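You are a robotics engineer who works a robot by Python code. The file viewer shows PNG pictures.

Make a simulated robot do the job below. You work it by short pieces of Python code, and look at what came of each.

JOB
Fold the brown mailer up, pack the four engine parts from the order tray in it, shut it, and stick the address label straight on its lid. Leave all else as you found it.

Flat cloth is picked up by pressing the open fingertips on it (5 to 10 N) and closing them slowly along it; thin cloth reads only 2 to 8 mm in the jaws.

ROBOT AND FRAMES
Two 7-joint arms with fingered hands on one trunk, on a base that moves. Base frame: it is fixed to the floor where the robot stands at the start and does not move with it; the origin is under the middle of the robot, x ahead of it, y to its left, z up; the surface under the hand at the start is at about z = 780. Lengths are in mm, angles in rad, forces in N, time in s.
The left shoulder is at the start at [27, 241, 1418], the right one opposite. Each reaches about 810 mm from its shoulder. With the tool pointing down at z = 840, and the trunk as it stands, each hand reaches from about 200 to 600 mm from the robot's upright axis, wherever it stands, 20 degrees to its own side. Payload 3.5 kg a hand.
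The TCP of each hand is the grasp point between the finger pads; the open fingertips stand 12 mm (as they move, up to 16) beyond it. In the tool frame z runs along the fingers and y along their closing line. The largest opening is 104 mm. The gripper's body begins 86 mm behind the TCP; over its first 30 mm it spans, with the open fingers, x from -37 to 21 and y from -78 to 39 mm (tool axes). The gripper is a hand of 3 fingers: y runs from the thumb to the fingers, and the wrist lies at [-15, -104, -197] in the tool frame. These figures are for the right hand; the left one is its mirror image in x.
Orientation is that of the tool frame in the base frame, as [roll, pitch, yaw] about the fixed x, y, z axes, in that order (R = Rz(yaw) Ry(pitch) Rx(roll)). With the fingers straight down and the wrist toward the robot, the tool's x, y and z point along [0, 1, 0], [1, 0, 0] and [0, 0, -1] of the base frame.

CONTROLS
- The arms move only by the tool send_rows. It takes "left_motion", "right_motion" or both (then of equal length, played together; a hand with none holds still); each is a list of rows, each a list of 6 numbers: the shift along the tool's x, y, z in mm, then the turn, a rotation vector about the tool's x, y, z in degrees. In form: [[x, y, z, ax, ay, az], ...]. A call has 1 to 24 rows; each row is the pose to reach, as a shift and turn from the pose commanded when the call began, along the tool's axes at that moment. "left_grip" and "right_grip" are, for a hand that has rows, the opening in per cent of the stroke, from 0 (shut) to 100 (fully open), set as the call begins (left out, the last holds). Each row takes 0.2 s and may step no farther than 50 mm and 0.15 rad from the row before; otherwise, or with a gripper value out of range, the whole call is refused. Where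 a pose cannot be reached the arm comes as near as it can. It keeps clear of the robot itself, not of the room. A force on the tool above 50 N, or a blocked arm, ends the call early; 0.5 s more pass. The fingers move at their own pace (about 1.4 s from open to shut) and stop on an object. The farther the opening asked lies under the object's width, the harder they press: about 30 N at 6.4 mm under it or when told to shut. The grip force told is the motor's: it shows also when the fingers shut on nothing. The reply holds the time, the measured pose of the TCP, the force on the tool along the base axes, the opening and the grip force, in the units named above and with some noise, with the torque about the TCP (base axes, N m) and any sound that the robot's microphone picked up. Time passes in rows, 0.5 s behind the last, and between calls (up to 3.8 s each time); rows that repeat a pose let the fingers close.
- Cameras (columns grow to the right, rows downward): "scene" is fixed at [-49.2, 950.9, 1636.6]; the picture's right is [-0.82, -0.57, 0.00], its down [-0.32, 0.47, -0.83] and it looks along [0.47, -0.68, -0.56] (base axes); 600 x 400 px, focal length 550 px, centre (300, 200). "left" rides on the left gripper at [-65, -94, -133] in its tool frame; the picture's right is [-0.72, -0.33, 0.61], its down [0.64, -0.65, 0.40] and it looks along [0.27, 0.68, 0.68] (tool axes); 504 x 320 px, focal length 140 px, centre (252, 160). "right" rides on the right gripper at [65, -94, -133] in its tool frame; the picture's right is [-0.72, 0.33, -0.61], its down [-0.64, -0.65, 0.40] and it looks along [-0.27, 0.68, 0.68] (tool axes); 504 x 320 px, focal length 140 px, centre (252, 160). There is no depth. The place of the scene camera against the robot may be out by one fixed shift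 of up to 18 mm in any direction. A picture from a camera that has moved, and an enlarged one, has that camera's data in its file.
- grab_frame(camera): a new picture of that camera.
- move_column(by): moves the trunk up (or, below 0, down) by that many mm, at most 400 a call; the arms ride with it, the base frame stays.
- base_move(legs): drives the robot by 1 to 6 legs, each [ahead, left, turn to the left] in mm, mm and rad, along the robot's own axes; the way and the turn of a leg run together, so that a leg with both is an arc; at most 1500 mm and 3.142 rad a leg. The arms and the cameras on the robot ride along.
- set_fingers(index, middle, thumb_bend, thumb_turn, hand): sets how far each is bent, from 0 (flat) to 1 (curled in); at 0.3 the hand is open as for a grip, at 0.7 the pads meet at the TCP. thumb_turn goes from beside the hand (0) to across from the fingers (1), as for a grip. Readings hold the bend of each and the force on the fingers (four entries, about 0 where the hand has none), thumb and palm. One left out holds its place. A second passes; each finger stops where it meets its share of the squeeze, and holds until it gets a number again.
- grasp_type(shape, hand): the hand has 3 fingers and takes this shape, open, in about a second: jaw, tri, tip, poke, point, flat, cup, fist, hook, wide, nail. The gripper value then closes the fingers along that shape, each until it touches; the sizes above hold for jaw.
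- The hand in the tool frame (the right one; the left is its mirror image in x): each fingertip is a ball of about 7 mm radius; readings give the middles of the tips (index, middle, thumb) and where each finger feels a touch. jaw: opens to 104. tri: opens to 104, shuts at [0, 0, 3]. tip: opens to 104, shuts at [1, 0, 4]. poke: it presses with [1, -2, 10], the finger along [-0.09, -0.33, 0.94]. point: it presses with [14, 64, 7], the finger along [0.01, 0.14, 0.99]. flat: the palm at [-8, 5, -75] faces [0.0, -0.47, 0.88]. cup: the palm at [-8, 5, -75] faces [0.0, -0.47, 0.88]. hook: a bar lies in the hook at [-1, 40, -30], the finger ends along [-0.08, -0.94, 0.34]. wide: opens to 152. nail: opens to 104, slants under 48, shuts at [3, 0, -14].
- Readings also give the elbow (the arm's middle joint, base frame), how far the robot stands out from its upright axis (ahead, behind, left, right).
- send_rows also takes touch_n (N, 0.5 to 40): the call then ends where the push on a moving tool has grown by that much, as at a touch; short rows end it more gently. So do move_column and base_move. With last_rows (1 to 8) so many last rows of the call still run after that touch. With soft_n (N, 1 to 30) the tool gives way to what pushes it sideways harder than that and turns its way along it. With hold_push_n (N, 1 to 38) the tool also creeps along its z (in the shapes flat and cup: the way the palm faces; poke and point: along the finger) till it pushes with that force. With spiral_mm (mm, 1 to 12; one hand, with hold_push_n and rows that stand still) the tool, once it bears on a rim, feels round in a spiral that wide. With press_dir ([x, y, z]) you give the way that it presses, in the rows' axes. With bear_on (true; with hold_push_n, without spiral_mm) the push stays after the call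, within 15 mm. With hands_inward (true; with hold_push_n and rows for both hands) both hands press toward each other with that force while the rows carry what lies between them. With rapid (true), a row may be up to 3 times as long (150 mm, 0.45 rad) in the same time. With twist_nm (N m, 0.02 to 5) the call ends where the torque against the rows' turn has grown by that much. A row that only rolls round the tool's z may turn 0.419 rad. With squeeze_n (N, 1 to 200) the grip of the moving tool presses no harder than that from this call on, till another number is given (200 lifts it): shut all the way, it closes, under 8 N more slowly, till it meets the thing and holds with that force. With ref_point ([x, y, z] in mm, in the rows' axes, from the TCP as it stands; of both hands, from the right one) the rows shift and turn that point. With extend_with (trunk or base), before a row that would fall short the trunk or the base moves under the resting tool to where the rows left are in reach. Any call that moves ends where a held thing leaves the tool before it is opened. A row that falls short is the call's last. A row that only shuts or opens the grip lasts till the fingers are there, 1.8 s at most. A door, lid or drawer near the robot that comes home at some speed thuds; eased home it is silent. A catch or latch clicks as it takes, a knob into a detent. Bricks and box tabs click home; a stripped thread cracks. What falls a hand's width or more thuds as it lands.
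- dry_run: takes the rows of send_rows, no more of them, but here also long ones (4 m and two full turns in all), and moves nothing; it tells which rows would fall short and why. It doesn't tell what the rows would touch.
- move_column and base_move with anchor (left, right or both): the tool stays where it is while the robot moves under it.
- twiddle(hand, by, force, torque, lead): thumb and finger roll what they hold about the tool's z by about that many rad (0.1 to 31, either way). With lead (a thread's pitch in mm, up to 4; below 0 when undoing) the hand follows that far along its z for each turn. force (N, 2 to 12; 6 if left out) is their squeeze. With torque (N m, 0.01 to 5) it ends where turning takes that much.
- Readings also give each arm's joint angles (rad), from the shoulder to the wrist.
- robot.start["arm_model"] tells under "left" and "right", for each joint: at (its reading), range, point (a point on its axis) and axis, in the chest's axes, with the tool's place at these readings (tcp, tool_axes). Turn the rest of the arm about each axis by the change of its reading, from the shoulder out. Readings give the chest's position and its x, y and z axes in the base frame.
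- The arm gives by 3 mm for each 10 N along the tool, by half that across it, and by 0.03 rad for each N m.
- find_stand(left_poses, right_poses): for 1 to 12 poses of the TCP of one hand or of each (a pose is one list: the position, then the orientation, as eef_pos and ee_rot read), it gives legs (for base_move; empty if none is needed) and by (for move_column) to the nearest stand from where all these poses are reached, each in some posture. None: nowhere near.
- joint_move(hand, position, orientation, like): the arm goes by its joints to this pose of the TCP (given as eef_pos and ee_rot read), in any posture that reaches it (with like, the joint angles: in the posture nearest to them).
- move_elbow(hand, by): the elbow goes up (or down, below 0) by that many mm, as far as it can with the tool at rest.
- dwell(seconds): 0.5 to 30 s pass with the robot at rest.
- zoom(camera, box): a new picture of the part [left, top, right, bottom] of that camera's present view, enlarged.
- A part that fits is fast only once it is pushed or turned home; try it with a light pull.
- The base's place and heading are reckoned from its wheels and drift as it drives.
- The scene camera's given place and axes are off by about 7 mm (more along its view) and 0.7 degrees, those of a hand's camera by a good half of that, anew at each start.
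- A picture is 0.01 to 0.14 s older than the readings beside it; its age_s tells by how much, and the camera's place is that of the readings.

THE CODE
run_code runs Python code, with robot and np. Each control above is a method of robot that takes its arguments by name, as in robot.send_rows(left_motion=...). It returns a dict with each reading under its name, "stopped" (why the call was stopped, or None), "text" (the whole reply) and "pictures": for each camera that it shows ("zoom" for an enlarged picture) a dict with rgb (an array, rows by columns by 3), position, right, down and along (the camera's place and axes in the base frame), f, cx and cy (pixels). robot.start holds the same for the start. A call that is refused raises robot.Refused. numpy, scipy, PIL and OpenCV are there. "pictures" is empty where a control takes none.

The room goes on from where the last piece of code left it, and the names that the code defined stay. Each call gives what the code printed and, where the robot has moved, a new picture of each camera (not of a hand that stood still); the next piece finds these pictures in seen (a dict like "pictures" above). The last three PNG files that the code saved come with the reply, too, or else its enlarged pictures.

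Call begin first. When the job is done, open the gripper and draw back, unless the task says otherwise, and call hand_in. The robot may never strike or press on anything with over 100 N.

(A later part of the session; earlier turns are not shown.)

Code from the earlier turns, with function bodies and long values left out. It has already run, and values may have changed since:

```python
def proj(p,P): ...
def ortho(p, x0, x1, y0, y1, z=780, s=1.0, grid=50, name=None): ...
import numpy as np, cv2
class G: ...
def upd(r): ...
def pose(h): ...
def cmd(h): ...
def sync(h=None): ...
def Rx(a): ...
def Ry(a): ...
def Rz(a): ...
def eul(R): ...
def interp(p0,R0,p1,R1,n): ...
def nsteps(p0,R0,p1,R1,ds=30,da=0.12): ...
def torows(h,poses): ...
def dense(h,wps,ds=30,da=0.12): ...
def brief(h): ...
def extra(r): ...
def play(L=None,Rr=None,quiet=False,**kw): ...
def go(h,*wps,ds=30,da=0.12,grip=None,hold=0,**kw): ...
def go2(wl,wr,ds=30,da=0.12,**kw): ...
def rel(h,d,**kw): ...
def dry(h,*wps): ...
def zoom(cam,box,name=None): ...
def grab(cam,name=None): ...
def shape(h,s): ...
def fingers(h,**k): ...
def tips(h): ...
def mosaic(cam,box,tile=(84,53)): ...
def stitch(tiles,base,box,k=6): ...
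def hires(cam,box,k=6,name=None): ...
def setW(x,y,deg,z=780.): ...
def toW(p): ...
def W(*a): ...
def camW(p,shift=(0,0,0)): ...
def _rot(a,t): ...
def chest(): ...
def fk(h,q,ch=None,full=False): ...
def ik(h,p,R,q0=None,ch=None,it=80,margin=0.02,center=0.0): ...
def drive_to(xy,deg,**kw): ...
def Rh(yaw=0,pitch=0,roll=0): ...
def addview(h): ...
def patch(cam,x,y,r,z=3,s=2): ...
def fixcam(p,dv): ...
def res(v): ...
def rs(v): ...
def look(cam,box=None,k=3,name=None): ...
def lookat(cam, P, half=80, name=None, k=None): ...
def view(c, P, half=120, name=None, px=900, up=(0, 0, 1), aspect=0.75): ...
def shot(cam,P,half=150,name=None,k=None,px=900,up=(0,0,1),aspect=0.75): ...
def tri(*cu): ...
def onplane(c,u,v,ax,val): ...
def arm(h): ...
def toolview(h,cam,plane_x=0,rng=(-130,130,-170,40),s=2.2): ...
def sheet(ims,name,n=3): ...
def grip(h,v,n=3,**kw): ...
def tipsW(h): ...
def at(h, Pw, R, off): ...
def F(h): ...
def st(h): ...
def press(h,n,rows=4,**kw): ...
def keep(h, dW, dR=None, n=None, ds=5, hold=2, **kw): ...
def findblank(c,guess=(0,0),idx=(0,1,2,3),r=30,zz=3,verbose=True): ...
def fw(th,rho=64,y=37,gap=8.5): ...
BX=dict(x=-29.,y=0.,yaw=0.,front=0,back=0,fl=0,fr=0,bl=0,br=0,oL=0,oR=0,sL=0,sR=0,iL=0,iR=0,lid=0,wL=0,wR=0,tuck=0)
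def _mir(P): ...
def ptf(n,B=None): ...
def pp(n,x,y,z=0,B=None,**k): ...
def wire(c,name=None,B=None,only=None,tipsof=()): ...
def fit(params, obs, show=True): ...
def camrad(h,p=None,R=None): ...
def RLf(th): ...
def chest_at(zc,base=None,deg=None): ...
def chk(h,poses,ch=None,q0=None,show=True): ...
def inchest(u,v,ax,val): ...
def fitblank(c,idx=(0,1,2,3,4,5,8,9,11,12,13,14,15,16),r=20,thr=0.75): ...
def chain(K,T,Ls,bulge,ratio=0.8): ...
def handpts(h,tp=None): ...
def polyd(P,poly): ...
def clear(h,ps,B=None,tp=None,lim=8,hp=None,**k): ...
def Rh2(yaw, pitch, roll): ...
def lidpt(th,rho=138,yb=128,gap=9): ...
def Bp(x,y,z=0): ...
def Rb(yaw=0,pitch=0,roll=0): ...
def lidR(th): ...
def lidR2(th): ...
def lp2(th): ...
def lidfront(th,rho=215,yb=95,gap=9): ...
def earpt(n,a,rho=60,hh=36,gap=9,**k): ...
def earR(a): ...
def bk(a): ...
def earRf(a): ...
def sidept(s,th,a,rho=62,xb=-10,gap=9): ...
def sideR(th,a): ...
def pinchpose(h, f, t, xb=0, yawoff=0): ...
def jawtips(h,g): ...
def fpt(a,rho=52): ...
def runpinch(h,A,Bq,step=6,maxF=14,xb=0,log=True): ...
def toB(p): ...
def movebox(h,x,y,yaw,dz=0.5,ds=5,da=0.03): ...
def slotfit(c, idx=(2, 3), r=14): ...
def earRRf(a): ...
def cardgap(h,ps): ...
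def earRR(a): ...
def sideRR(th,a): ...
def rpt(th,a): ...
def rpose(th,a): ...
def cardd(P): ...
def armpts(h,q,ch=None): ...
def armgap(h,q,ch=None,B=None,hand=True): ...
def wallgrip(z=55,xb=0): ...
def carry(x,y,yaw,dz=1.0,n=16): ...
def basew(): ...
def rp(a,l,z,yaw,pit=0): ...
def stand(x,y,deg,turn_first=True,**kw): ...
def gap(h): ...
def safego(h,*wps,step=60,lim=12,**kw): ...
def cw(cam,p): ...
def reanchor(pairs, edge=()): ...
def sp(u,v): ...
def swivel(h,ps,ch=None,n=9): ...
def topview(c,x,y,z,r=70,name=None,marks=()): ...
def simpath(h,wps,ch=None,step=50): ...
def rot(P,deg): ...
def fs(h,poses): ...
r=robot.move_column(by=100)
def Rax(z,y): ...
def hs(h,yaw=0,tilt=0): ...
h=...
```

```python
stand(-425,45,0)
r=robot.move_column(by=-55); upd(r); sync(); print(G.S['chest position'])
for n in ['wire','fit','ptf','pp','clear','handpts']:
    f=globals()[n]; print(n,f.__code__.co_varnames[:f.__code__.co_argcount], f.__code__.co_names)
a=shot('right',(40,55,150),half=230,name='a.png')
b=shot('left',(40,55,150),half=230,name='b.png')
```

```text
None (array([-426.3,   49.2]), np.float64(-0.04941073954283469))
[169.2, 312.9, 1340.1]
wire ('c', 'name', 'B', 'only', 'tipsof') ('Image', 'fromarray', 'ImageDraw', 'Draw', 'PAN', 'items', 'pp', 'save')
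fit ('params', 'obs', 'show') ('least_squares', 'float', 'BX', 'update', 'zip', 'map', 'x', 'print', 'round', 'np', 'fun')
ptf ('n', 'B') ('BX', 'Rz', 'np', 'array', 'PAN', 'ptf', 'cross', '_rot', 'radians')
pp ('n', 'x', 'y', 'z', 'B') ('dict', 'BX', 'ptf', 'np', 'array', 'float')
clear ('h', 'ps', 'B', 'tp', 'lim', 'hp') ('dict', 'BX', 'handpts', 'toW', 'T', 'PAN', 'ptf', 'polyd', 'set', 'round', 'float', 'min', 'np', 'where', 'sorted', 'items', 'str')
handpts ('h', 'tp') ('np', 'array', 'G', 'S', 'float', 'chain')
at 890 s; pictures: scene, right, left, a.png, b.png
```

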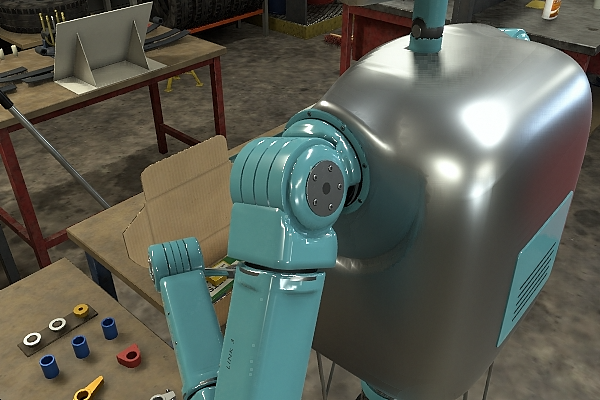

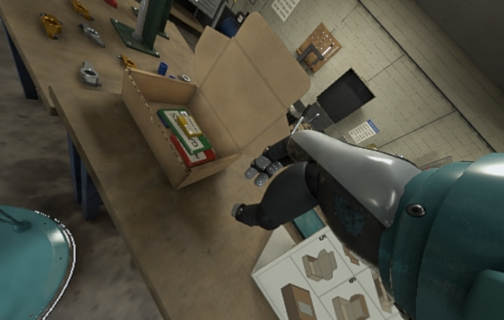

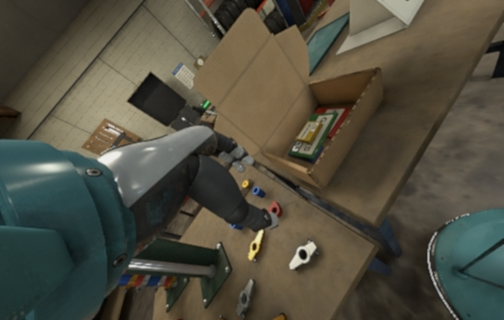

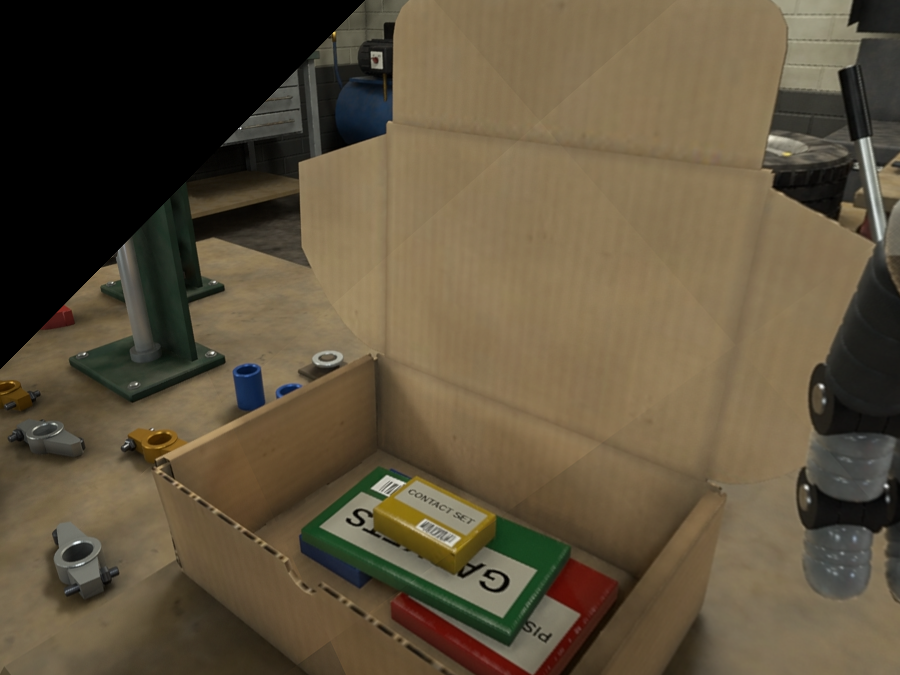

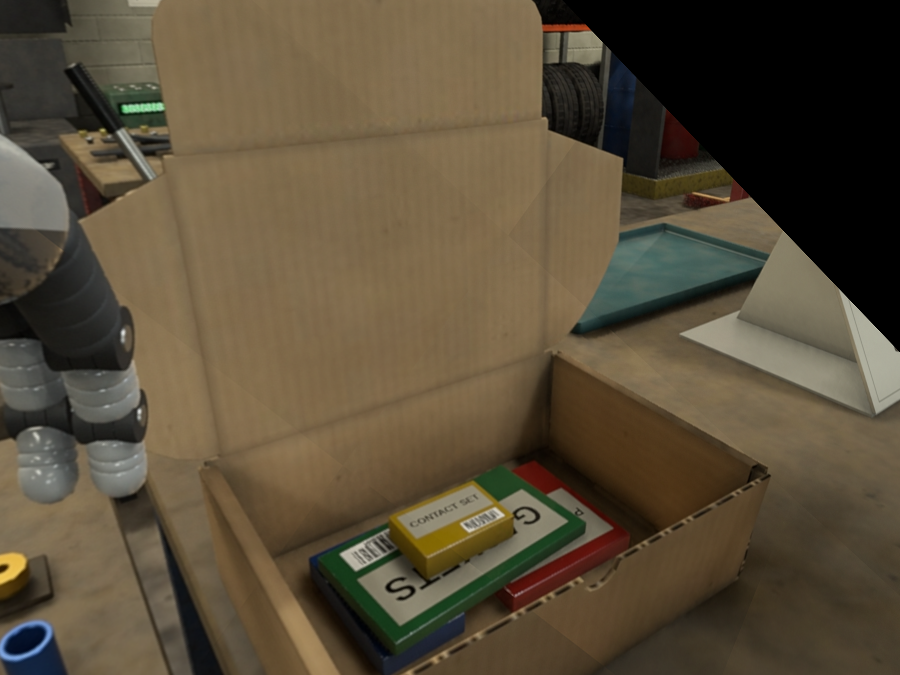

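```python
from scipy.optimize import least_squares
def fit2(params,obs,prior=None):
    def f(v):
        B=dict(BX); B.update(zip(params,v)); o=[]
        for c,n,x,y,u,w in obs:
            o+=list(np.array(proj(c,pp(n,x,y,0,B)))[:2]-[u,w])
        return o
    s=least_squares(f,[float(BX[p]) for p in params],loss='soft_l1',f_scale=3)
    BX.update(zip(params,map(float,s.x))); print({p:round(BX[p],1) for p in params},'res',np.round(s.fun).astype(int).tolist())
obs=[(a,'lid',318.3,114.3,387,122),(a,'lid',318.3,-114.3,773,171),(a,'wL',287,182.6,299,162),(a,'wL',229,182.6,301,247),(a,'back',160,122.5,375,352),(a,'back',160,-122.5,722,484),(a,'front',-158.7,122.5,153,470),(a,'front',-148,0,303,591),
(b,'lid',318.3,114.3,163,156),(b,'lid',318.3,-114.3,547,118),(b,'wR',287,-182.6,623,156),(b,'wR',229,-182.6,618,243),(b,'wL',287,182.6,80,222),(b,'back',160,122.5,203,461),(b,'back',160,-122.5,557,349),(b,'front',-158.7,-122.5,770,475),(b,'front',-148,0,597,587),(a,'base',-81.4,122.5,178,561),(b,'base',-81.4,-122.5,740,578)]
fit2(['x','y','yaw','front','back','lid','wL','wR'],obs)
print(onplane(b,679,335,2,2),onplane(b,873,413,2,2))
wire(a,'a.png'); wire(b,'b.png')
```

```text
{'x': 15.4, 'y': 49.3, 'yaw': -1.5, 'front': 86.3, 'back': 85.5, 'lid': 0.1, 'wL': 18.2, 'wR': 1.2} res [4, 1, 2, 1, -1, 2, -1, 1, 4, 1, 1, 4, -1, -2, 2, -1, 2, 6, -2, 4, -1, 5, 0, 1, -55, 41, 3, 2, -5, 2, 0, 3, 0, 2, 6, 10, -4, 3]
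[ 166.7 -316.5    2. ] [ -21.6 -325.2    2. ]
at 890 s; pictures: a.png, b.png
```

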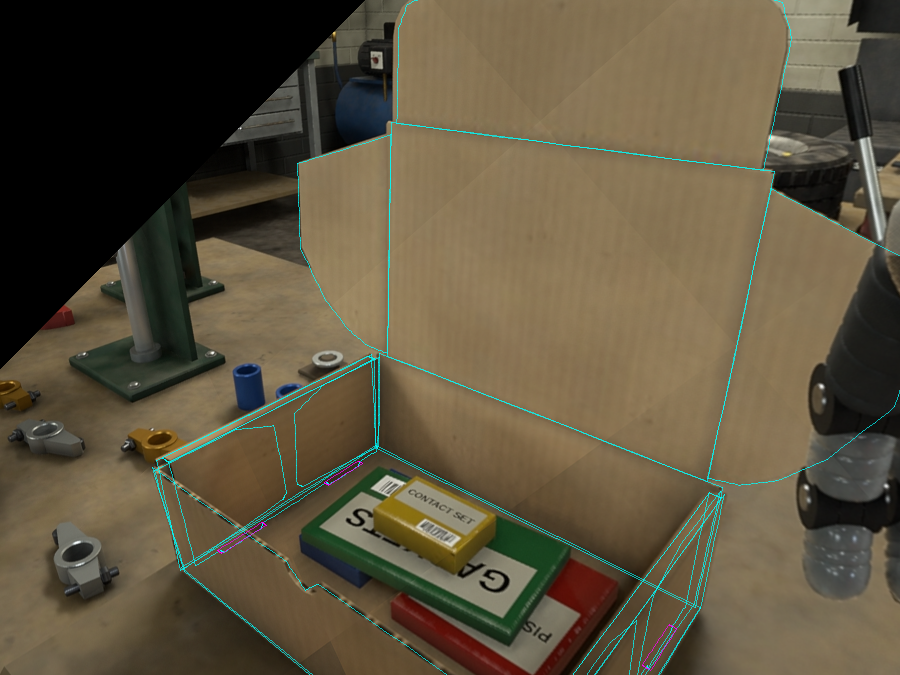

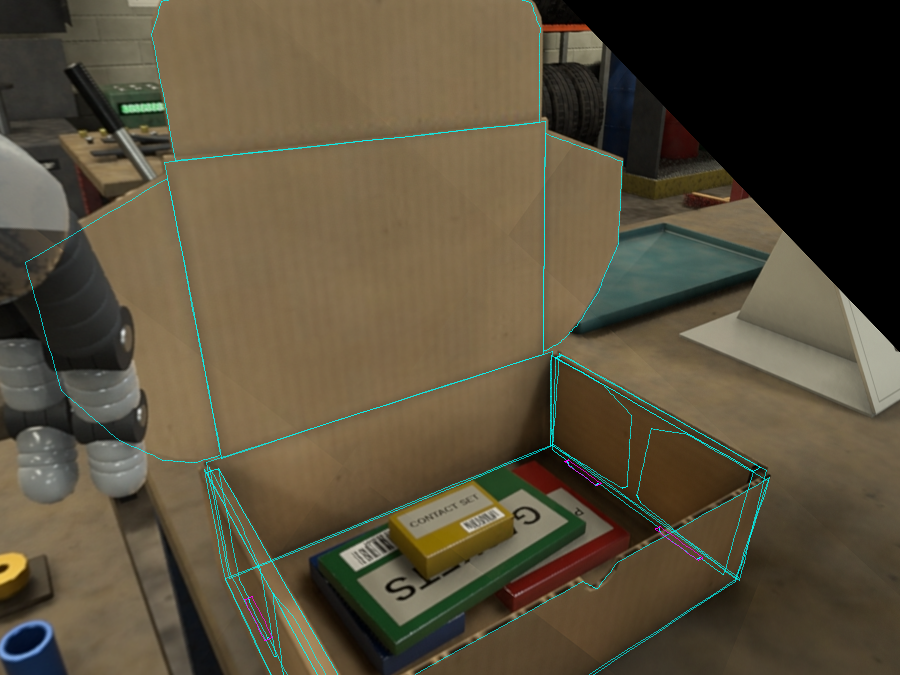

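```python
del obs[12]
fit2(['x','y','yaw','front','back','lid','wL','wR'],obs)
Pb=[np.array(p) for p in [(-100,0),(100,0),(0,100),(0,-100)]]
reanchor([((15+p[0],55+p[1]),Bp(p[0],p[1],0)[:2] if False else np.array([BX['x'],BX['y']])+(Rz(BX['yaw'])@[p[0],p[1],0])[:2]) for p in Pb])
BX.update(x=15.,y=55.,yaw=0.)
print(basew(), Bp(0,0,0))
h='right'
def tk(phi,lid,pit,r=374,y=-10):
    return at(h,pp('tuck',r,y,0,tuck=phi,lid=lid),Rb(0,pit),[0,0,3.5])
seq=[(0,0,8),(6,10,28),(20,10,42),(40,6,55),(60,2,66),(80,-3,74),(104,-7,82)]
for s in seq:
    ps=tk(*s); print(s,toW(ps[0]).round(),'abs',s[0]+s[1]-4.5,clear(h,ps,tp=jawtips(h,3),lim=10,tuck=s[0],lid=s[1]),camrad(h,*ps))
p0=tk(*seq[0])
dry(h,(W(-20,-60,345),Rh(10,10)),(p0[0]+[0,0,50],p0[1]),*[tk(*s) for s in seq])
```

```text
{'x': 15.0, 'y': 49.5, 'yaw': -1.2, 'front': 86.6, 'back': 85.2, 'lid': 0.9, 'wL': 14.2, 'wR': 1.7} res [1, 1, -1, 1, 0, 1, 1, 0, 3, 1, 0, 3, -1, -2, 3, -1, 1, 7, -1, 4, 0, 6, 0, 1, 2, 3, -6, 2, -1, 2, 1, 2, 5, 12, -5, 3]
shift [-1.2 -5.1 -1.2] res [-0.  0. -0.  0. -0.  0. -0.  0.]
(array([-426. ,   45.6]), np.float64(1.1654998079215781)) [15. 55.  0.]
(0, 0, 8) [120.  45. 297.] abs -4.5 {'th3-tuck': 0.0, 'idx3-tuck': -0.0, 'mid3-tuck': -0.0, 'idx2-tuck': 2.5, 'th2-tuck': 7.0} (440, 416)
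(6, 10, 28) [ 76.  45. 295.] abs 11.5 {'idx3-tuck': -0.2, 'mid3-tuck': -0.2, 'th3-tuck': -0.1, 'idx2-tuck': 1.4, 'th2-tuck': 8.1, 'mid2-tuck': 9.8} (363, 318)
(20, 10, 42) [ 63.  45. 291.] abs 25.5 {'idx3-tuck': -0.2, 'mid3-tuck': -0.2, 'th3-tuck': -0.1, 'idx2-tuck': 1.4, 'th2-tuck': 8.1, 'mid2-tuck': 9.8} (336, 280)
(40, 6, 55) [ 60.  45. 282.] abs 41.5 {'idx3-tuck': -0.1, 'mid3-tuck': -0.1, 'th3-tuck': 0.0, 'idx2-tuck': 2.2, 'th2-tuck': 7.3} (330, 266)
(60, 2, 66) [ 61.  45. 270.] abs 57.5 {'idx3-tuck': 0.0, 'mid3-tuck': 0.0, 'th3-tuck': 0.1, 'idx2-tuck': 3.6, 'th2-tuck': 6.0} (333, 265)
(80, -3, 74) [ 68.  45. 255.] abs 72.5 {'th3-tuck': 0.1, 'idx3-tuck': 0.1, 'mid3-tuck': 0.1, 'th2-tuck': 4.1, 'idx2-tuck': 5.5} (346, 276)
(104, -7, 82) [ 76.  45. 233.] abs 92.5 {'th3-tuck': -1.1, 'idx3-tuck': -0.2, 'mid3-tuck': -0.1, 'th2-tuck': 1.4, 'idx2-tuck': 8.6} (363, 293)
every row is in reach
right fingertips at the last pose, as now bent (base frame): [[657.0, 253.0, 1037.0], [655.0, 236.0, 1037.0], [649.0, 248.0, 987.0]]
at 890 s; pictures: scene
```

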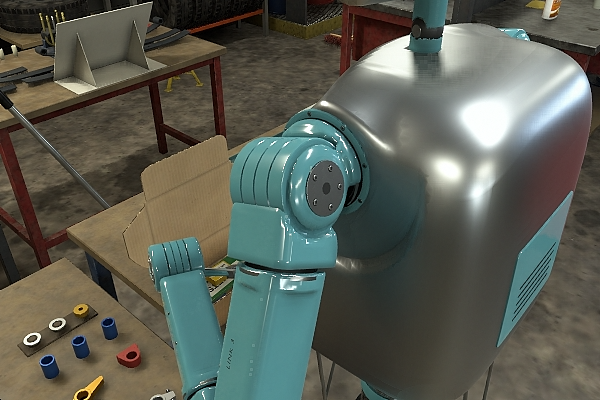

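```python
go(h,(W(-20,-60,345),Rh(10,10)),(p0[0]+[0,0,45],p0[1]),grip=35,ds=25,quiet=True)
st(h); arm(h)
b=shot('left',(100,55,250),half=200,name='b.png')
r=go(h,p0,ds=5,touch_n=2,quiet=True); print(r['stopped']); st(h)
a=shot('left',(100,55,250),half=200,name='a.png')
```

```text
right tipsW [[146.3, 52.4, 343.9], [146.2, 35.3, 342.7], [95.7, 47.2, 336.8]] F [ 0.3 -0.3 -0.9] ff [0.0, 0.0, 0.1, 0.1, 0.0, 0.0]
right q [1.01, 0.1, -0.93, 1.65, 0.2, -1.69, 0.96] elbowW [-125.3 -192.7  402.1] wristW [-11.3  32.  524. ]
None
right tipsW [[145.7, 50.1, 294.5], [145.6, 33.0, 293.3], [95.0, 44.9, 287.4]] F [-0.1 -0.4 -0.5] ff [0.0, 0.0, 0.0, 0.0, 0.0, 0.0]
at 896 s; pictures: scene, right, b.png, a.png
```

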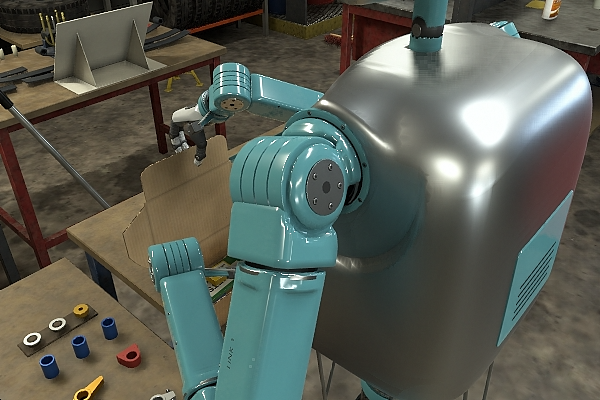

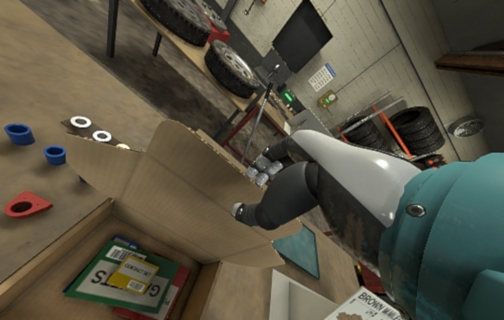

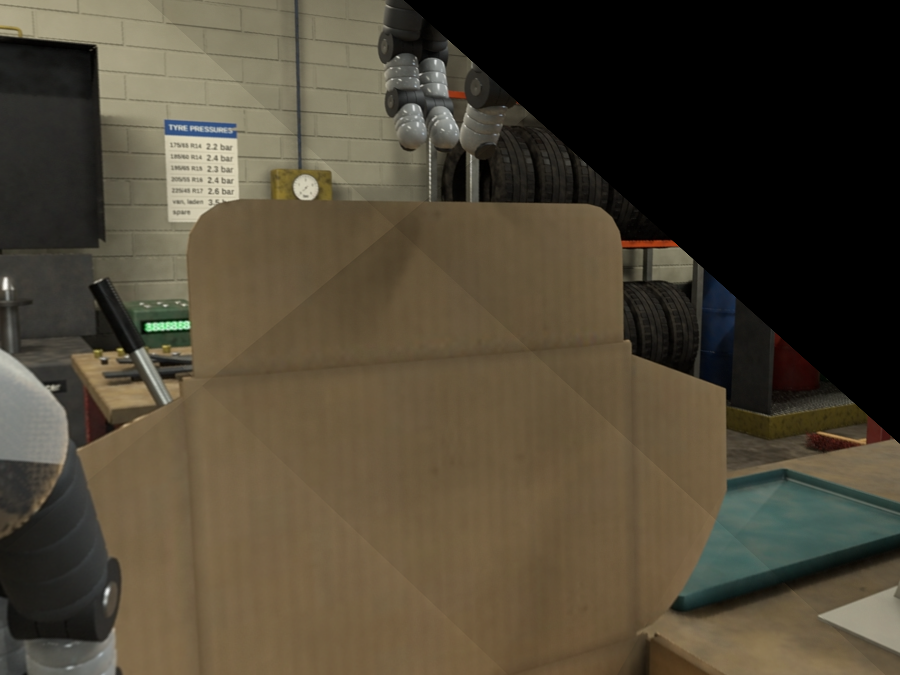

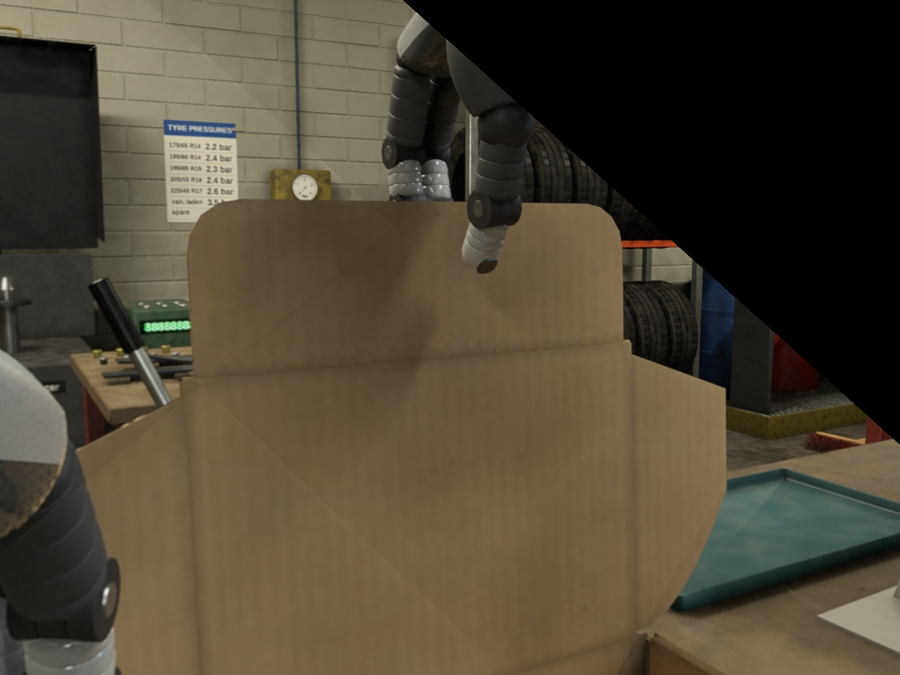

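```python
grip(h,0,n=6,squeeze_n=16,quiet=True); st(h)
def tkrun(s0,s1,n=8):
    P=[tk(*(np.array(s0)+(np.array(s1)-np.array(s0))*t)) for t in np.arange(1,n+1)/n]
    r=play(Rr=P+P[-1:],quiet=True); print(s1,r['stopped'],extra(r)); st(h)
tkrun(seq[0],seq[1]); tkrun(seq[1],seq[2])
a=shot('left',(80,55,190),half=220,name='a.png')
BX.update(tuck=20,lid=10); wire(a,'b.png',only=('lid','tuck','front','base','wR'))
```

```text
right tipsW [[125.0, 52.6, 291.0], [125.7, 34.5, 292.1], [112.6, 45.6, 290.9]] F [ 0.9 -0.1 -0.9] ff [10.4, 3.7, 0.0, 0.0, 14.3, 0.0]
(6, 10, 28) None right joints allow a turn about the tool's z of: [1.047, -4.538]
right tipsW [[81.4, 53.0, 295.4], [81.9, 34.6, 297.7], [70.0, 45.7, 292.1]] F [ 1.4 -1.4  0.4] ff [10.7, 4.7, 0.0, 0.0, 14.9, 0.0]
(20, 10, 42) None right joints allow a turn about the tool's z of: [1.047, -2.094]
right tipsW [[68.7, 50.0, 293.9], [68.2, 34.2, 294.7], [57.1, 44.9, 285.9]] F [ 0.3 -0.2 -0.5] ff [11.9, 4.7, 0.1, 0.0, 16.3, 0.0]
at 903 s; pictures: scene, right, a.png, b.png
```

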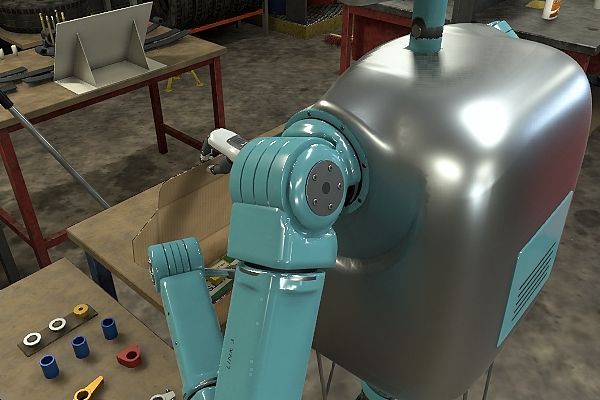

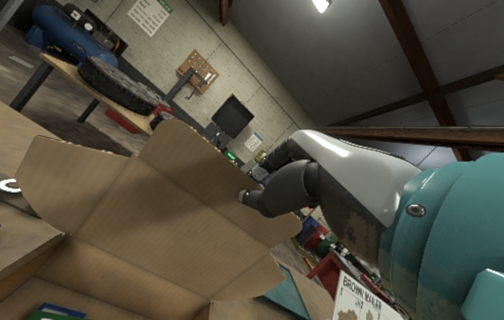

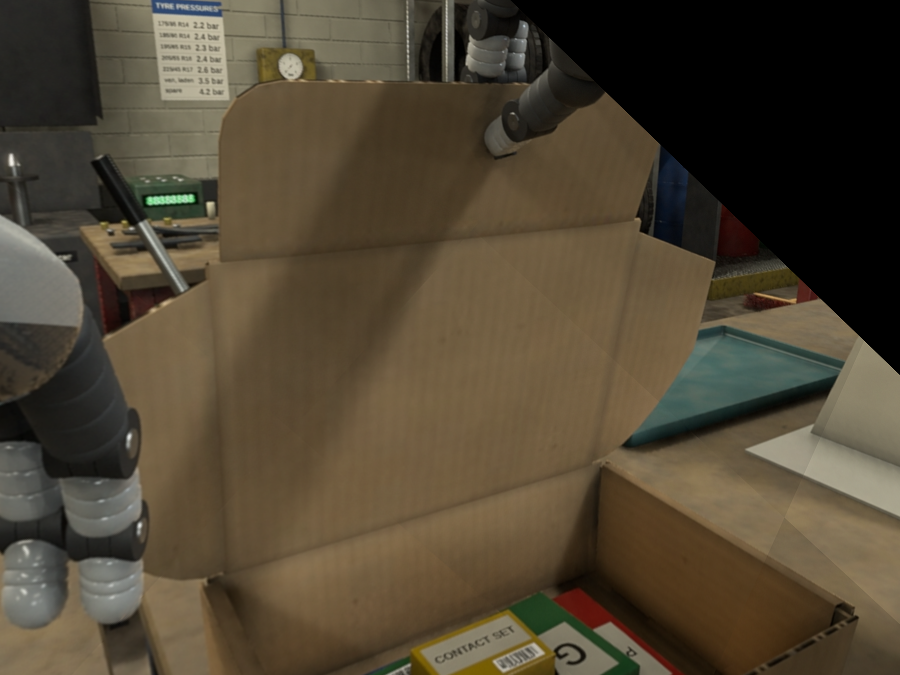

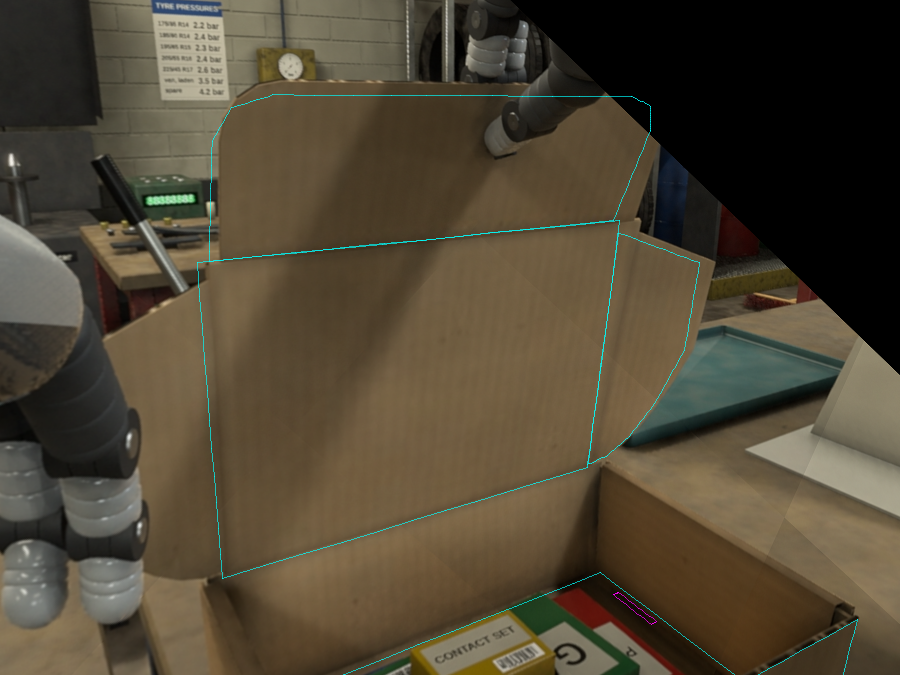

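```python
tkrun(seq[2],seq[3]); 
if np.linalg.norm(F(h))<14: tkrun(seq[3],seq[4])
a=shot('left',(80,55,190),half=220,name='a.png')
BX.update(tuck=60,lid=2); wire(a,'b.png',only=('lid','tuck','front','base','wR'))
```

```text
(40, 6, 55) None right joints allow a turn about the tool's z of: [1.047, -2.618]
right tipsW [[65.4, 50.9, 287.0], [65.8, 35.4, 286.3], [56.0, 45.7, 276.4]] F [-2.1 -0.9  7.6] ff [14.3, 5.0, 0.0, 0.0, 17.4, 0.0]
(60, 2, 66) None right joints allow a turn about the tool's z of: [1.222, -5.061]
right tipsW [[64.5, 50.5, 276.7], [64.6, 33.5, 276.5], [57.6, 45.0, 265.5]] F [-1.5 -2.2  8.4] ff [12.2, 6.3, 0.1, 0.1, 13.0, 0.0]
at 907 s; pictures: scene, right, a.png, b.png
```

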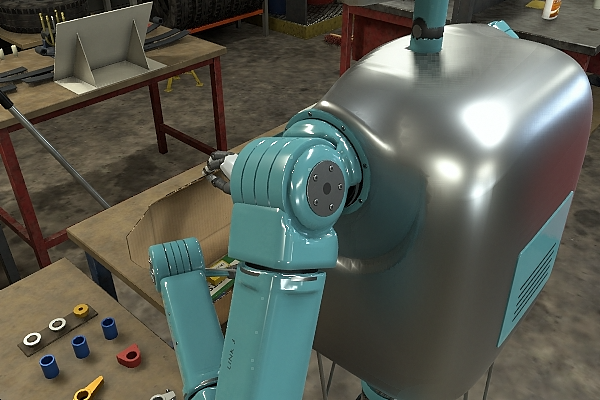

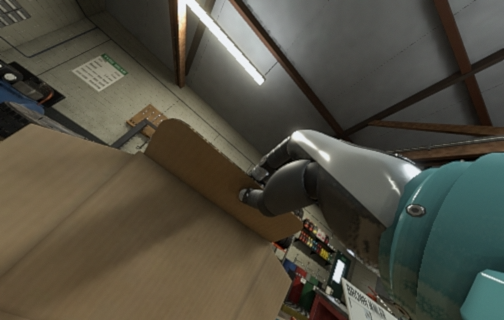

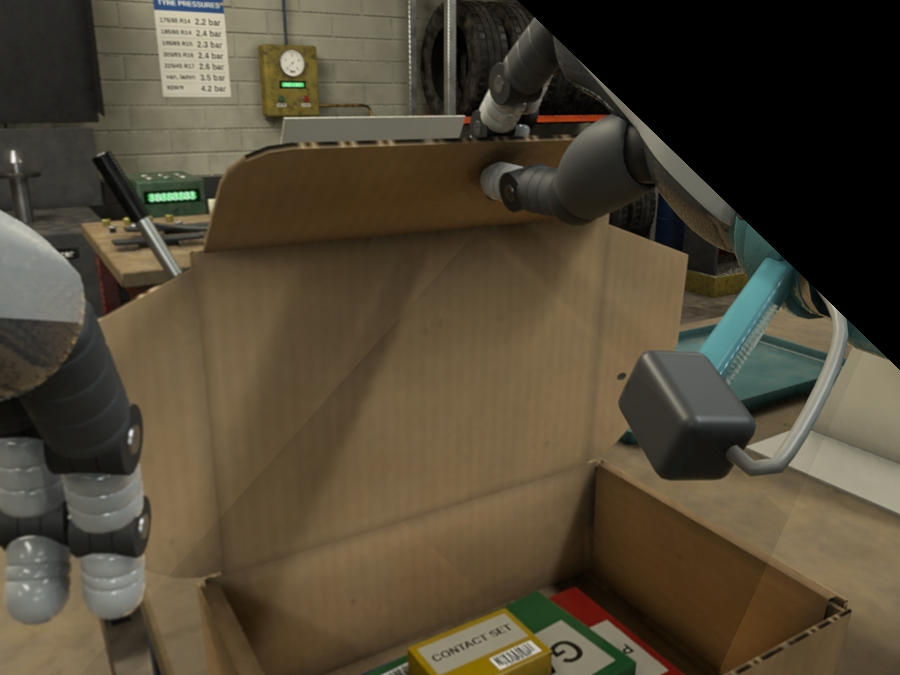

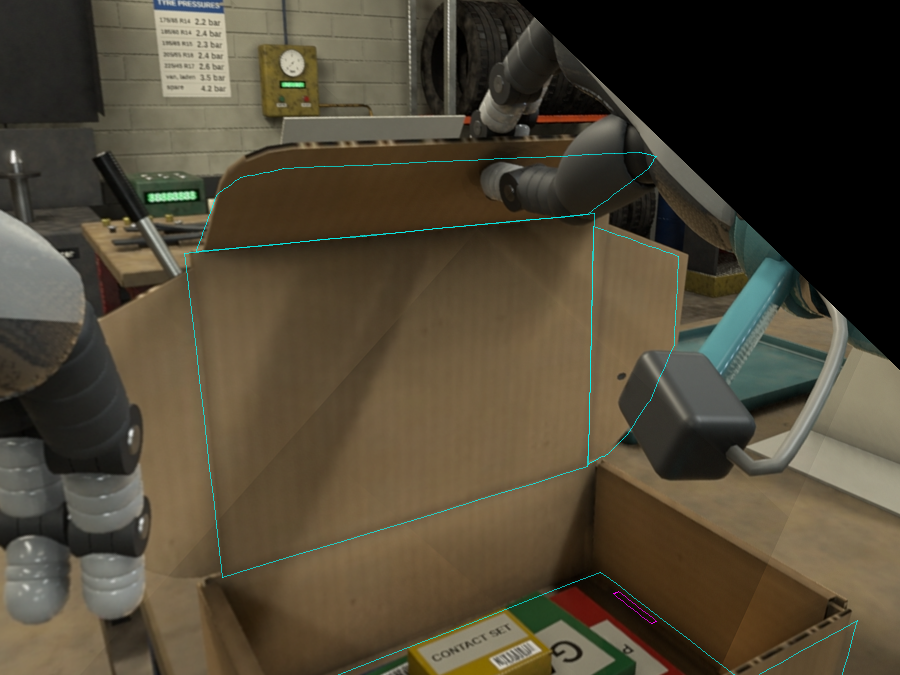

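```python
tkrun(seq[4],seq[5]); 
if np.linalg.norm(F(h))<14: tkrun(seq[5],seq[6])
a=shot('left',(80,55,190),half=220,name='a.png')
BX.update(tuck=104,lid=-7); wire(a,'b.png',only=('lid','tuck','front','base','wR'))
```

```text
(80, -3, 74) None right joints allow a turn about the tool's z of: [1.222, -4.887]
right tipsW [[72.4, 50.9, 262.1], [70.6, 35.1, 262.2], [67.2, 45.5, 250.1]] F [-1.5  0.4  5.7] ff [11.4, 5.7, 0.0, 0.0, 11.7, 0.1]
(104, -7, 82) None right joints allow a turn about the tool's z of: [0.873, -4.887]
right tipsW [[80.5, 52.3, 240.3], [79.9, 34.8, 240.2], [77.6, 45.2, 226.8]] F [-0.9 -0.6  4.2] ff [10.7, 6.3, 0.1, 0.0, 11.8, 0.0]
at 911 s; pictures: scene, right, a.png, b.png
```

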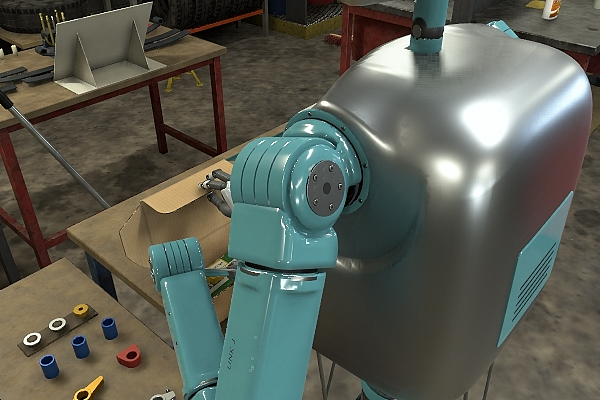

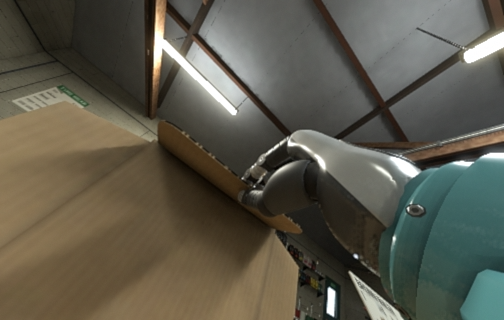

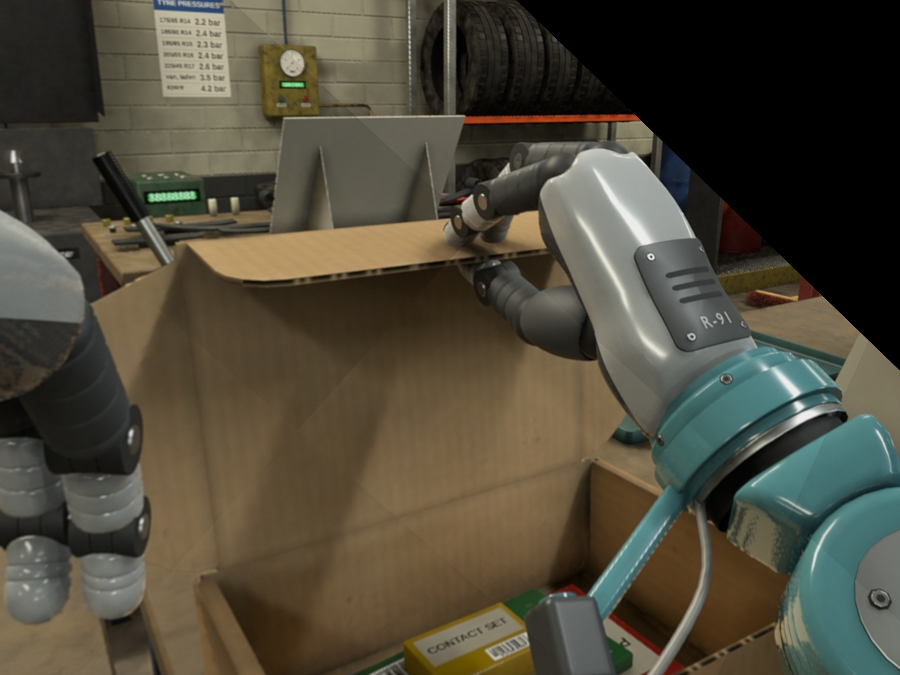

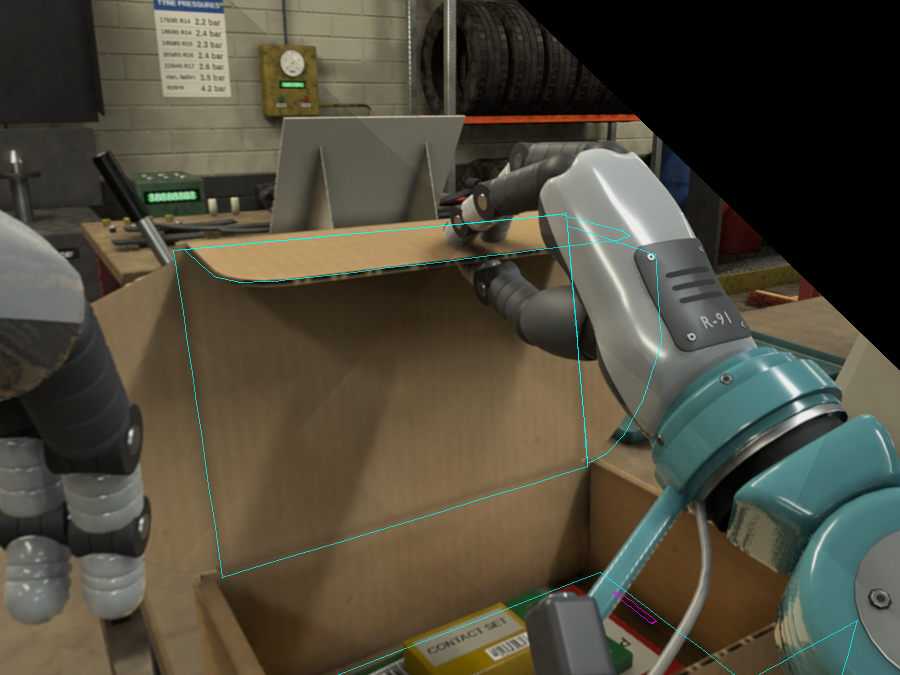

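```python
BX['x']=20.
seqb=(67,0,62)
P=[tk(*(np.array((104,-5,82))+(np.array(seqb)-np.array((104,-5,82)))*t)) for t in np.arange(1,13)/12]
r=play(Rr=P+P[-1:],quiet=True); st(h)
grip(h,35,n=4,quiet=True); st(h)
p,R=cmd(h)
go(h,(p-R[:,2]*50,R),ds=10,quiet=True)
go(h,(W(-50,-120,260),Rh(20,25)),ds=25,quiet=True); arm(h)
a=shot('right',(40,55,160),half=240,name='a.png')
b=shot('left',(40,55,160),half=240,name='b.png')
```

```text
right tipsW [[73.2, 48.7, 265.8], [73.0, 32.8, 267.3], [65.7, 43.2, 256.9]] F [ 0.2 -0.3 -0.1] ff [9.4, 3.9, 0.1, 0.1, 12.7, 0.0]
right tipsW [[82.0, 50.3, 283.7], [83.4, 32.5, 283.0], [58.3, 43.5, 238.5]] F [-0.4  0.1  0.6] ff [0.1, 0.0, 0.1, 0.0, 0.0, 0.1]
right q [0.74, 1.18, -1.46, 2.5, -0.27, -1.03, 1.45] elbowW [-284.  -457.   452.2] wristW [-211.5 -193.2  393.4]
at 920 s; pictures: scene, right, a.png, b.png
```

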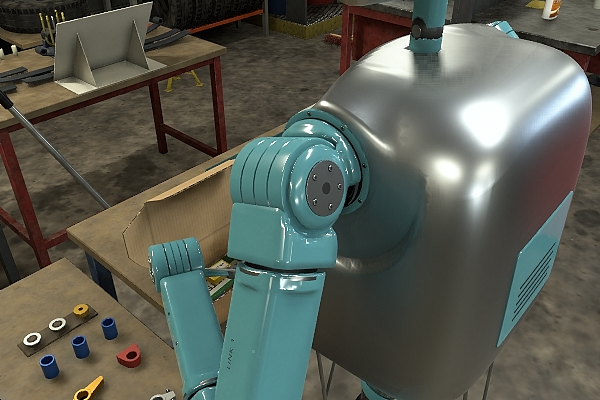

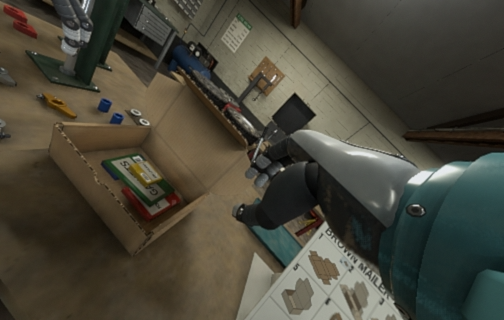

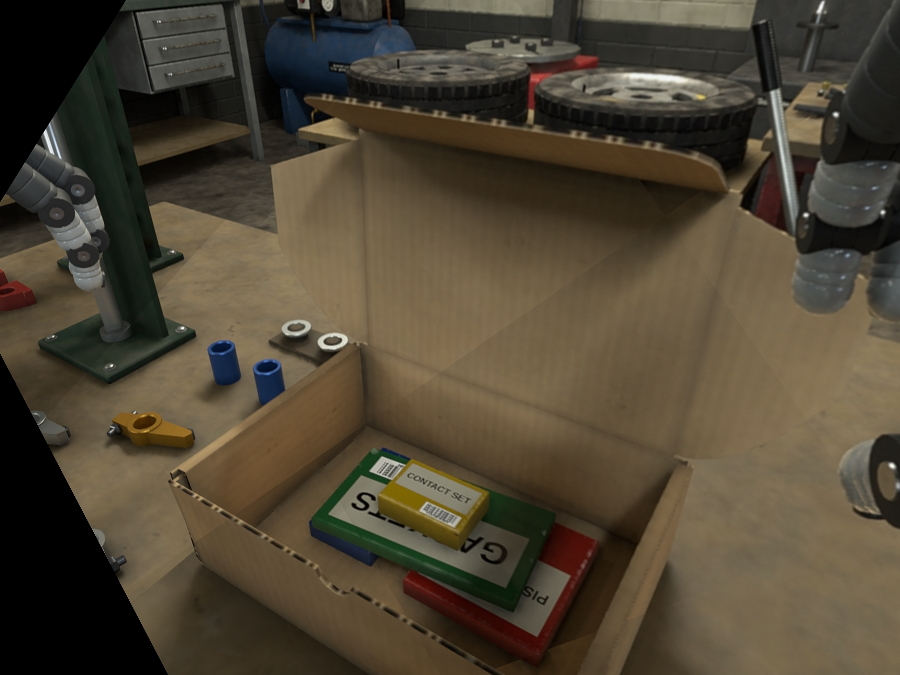

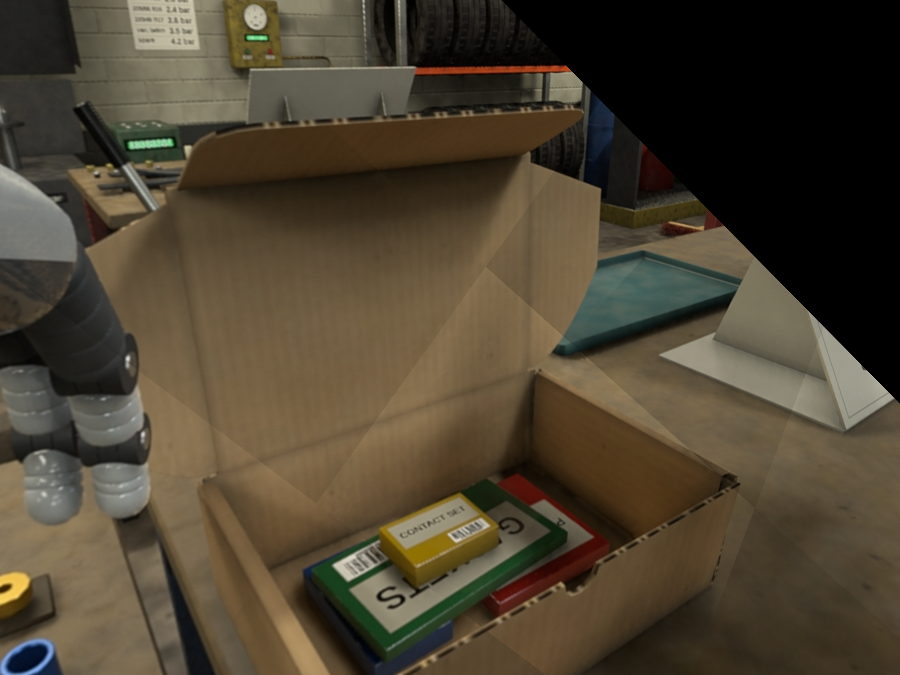

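```python
obs=[(a,'lid',318.3,114.3,359,131),(a,'lid',318.3,-114.3,742,195),(a,'wL',287,182.6,271,165),(a,'wL',229,182.6,279,248),(a,'back',160,122.5,360,342),(a,'back',160,-122.5,690,459),(a,'front',-158.7,122.5,169,481),(a,'front',-148,0,336,594),(a,'tuck',390,88,320,96),(a,'tuck',390,-88,668,150),
(b,'lid',318.3,114.3,166,190),(b,'lid',318.3,-114.3,531,155),(b,'wR',287,-182.6,601,188),(b,'wR',229,-182.6,598,271),(b,'back',160,122.5,202,480),(b,'back',160,-122.5,540,369),(b,'front',-158.7,-122.5,741,483),(b,'front',-148,0,577,592),(a,'base',-81.4,122.5,197,557),(b,'base',-81.4,-122.5,716,584),(b,'tuck',390,88,250,124),(b,'tuck',390,-88,556,107)]
BX.update(tuck=65,lid=0)
fit2(['x','y','yaw','front','back','lid','wL','wR','tuck'],obs)
def wingpose(h,phi,r=42,s=62,g=70,lid=None,yaw=0,tilt=10,off=0):
    sg=1 if h=='left' else -1; n='wL' if h=='left' else 'wR'
    k={n:phi}; 
    if lid is not None: k['lid']=lid
    P=pp(n,160+s,sg*(114.3+r),-8.5-off,**k)
    t=jawtips(h,g); t=np.array(t)
    return at(h,P,hs(h,yaw,tilt),(t[0]+t[1])/2)
h='left'
for phi in (0,14,30,60,90,110,125):
    ps=wingpose(h,phi); print(phi,toW(ps[0]).round(),clear(h,ps,tp=jawtips(h,70),lim=12,wL=max(phi,14)),camrad(h,*ps))
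```

```text
{'x': 17.4, 'y': 54.6, 'yaw': 0.2, 'front': 88.5, 'back': 84.7, 'lid': 1.2, 'wL': 16.4, 'wR': 3.2, 'tuck': 65.8} res [4, -3, -1, -1, 0, 2, 0, -1, 0, 0, -3, 3, 0, 0, 0, -1, 1, -1, -10, -5, 0, 1, -4, -2, 0, 2, 0, -4, 2, -1, -5, 0, -2, 1, 1, 0, 3, 11, -2, 3, 5, 2, 12, 0]
0 [ 75. 215. 144.] {'idx3-wL': 9.0, 'mid3-wL': 10.9} (498, 539)
14 [ 65. 215. 145.] {'idx3-wL': -0.9, 'mid3-wL': 1.0, 'idx2-wL': 4.6} (491, 532)
30 [ 53. 213. 146.] {'idx3-wL': -1.2, 'mid3-wL': 1.3, 'idx2-wL': 8.6} (480, 522)
60 [ 34. 201. 147.] {'idx3-wL': -1.5, 'mid3-wL': 1.7} (458, 500)
90 [ 25. 181. 148.] {'idx3-wL': -1.4, 'mid3-wL': 1.7} (438, 479)
110 [ 24. 166. 148.] {'idx3-wL': -1.1, 'mid3-wL': 1.4, 'mid2-wL': 9.5} (429, 469)
125 [ 27. 155. 148.] {'idx3-wL': -0.8, 'mid3-wL': 1.0, 'mid2-wL': 4.9, 'idx2-wL': 11.1} (426, 464)
at 920 s; pictures: none, as the robot has not moved
```

```python
print([onplane(a,u,v,2,-72).round() for u,v in [(38,343),(112,379),(195,332),(117,335),(150,335)]])
h='left'
w0=wingpose(h,4)
pre=[(W(-20,290,200),Rh(-45,10)),(W(50,275,165),hs(h,10,30)),(w0[0]+W(0,50,0)-W(0,0,0),w0[1])]
simpath(h,pre+[w0],step=80)
dry(h,*pre,w0,*[wingpose(h,p) for p in (30,60,90,125)])
hold=(Bp(-83,-50,52),Rb(0,0)); 
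print(clear('right',hold,tp=jawtips('right',30),lim=12),camrad('right',*hold))
dry('right',(hold[0]+[0,0,60],hold[1]),hold)
```

```text
[array([ 77., 663., -72.]), array([ 80., 521., -72.]), array([195., 525., -72.]), array([139., 600., -72.]), array([161., 566., -72.])]
[-53. 270. 192.] e 0 0.0 (556, 266) elb [-408.  475.  319.] [-0.1  0.7 -0.2  2.2  0.7 -1.  -0.1] {}
[-20. 290. 200.] e 0 0.0 (567, 264) elb [-364.  502.  345.] [ 0.1  0.8 -0.2  2.   1.1 -1.  -0.4] {}
[-10. 288. 195.] e 0 0.0 (567, 257) elb [-363.  493.  336.] [ 0.1  0.8 -0.2  1.9  1.2 -1.  -0.3] {}
[  0. 286. 190.] e 0 0.0 (568, 251) elb [-363.  482.  326.] [ 0.1  0.7 -0.2  1.9  1.2 -0.9 -0.3] {}
[ 10. 284. 185.] e 0 0.0 (570, 245) elb [-363.  470.  317.] [ 0.1  0.7 -0.1  1.8  1.3 -0.9 -0.2] {}
[ 20. 281. 180.] e 0 0.0 (573, 240) elb [-362.  458.  308.] [ 0.1  0.6 -0.1  1.7  1.3 -0.9 -0.2] {}
[ 30. 279. 175.] e 0 0.0 (576, 235) elb [-362.  444.  300.] [ 0.1  0.5 -0.1  1.6  1.4 -0.8 -0.1] {}
[ 40. 277. 170.] e 0 0.0 (580, 230) elb [-362.  431.  292.] [ 0.1  0.5 -0.   1.6  1.4 -0.8 -0. ] {}
[ 50. 275. 165.] e 0 0.0 (575, 225) elb [-362.  416.  285.] [ 0.1  0.4 -0.   1.5  1.4 -0.8  0.1] {}
[ 61. 270. 155.] e 0 0.0 (572, 220) elb [-325.  403.  286.] [ 0.2  0.4 -0.   1.2  1.7 -0.9 -0.2] {}
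[ 72. 265. 144.] e 0 0.0 (568, 214) elb [-265.  386.  301.] [ 0.4  0.3  0.   0.7  1.9 -1.2 -0.5] {}
[ 72. 215. 144.] e 0 0.0 (518, 172) elb [-280.  365.  288.] [ 0.3  0.2 -0.   0.9  1.9 -1.1 -0.4] {'idx3-wL': 8.2, 'mid3-wL': 10.4}
every row is in reach
left fingertips at the last pose, as now bent (base frame): [[658.0, 353.0, 932.0], [659.0, 356.0, 915.0], [570.0, 366.0, 926.0]]
{} (381, 447)
right hand would fall short: row 1, 2 (row 1: joint 7 at its end (1 is at the shoulder); short by 570.0 mm and 0.297 rad; no clear posture reaches the last pose from here; with extend_with the robot looks for a place from which the rows are in reach)
right fingertips at the last pose, as now bent (base frame): [[-40.0, -3.0, 50.0], [-42.0, -21.0, 50.0], [-91.0, -4.0, 51.0]]
at 920 s; pictures: scene
```

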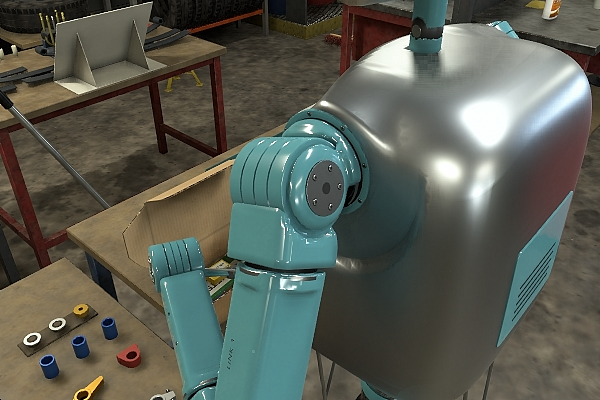

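```python
def holdpose(y,z=52,yaw=0): return (W(Bp(-83,y,z)),Rb(yaw,0))
hold=holdpose(-50)
print(clear('right',hold,tp=jawtips('right',30),lim=12),camrad('right',*hold))
dry('right',(hold[0]+[0,0,70],hold[1]),hold)
go('right',(hold[0]+[0,0,70],hold[1]),grip=30,ds=25,quiet=True)
r=go('right',hold,ds=5,touch_n=2,quiet=True); print(r['stopped']); st('right')
a=shot('right',Bp(-83,-50,70),half=120,name='a.png')
```

```text
{} (267, 263)
every row is in reach
right fingertips at the last pose, as now bent (base frame): [[529.0, 225.0, 828.0], [527.0, 207.0, 829.0], [478.0, 224.0, 829.0]]
None
right tipsW [[-43.3, 9.3, 49.2], [-41.6, -8.1, 49.5], [-88.0, 2.8, 50.6]] F [ 0.1  1.  -0.1] ff [0.0, 0.0, 0.1, 0.0, 0.0, 0.0]
at 926 s; pictures: scene, right, a.png
```

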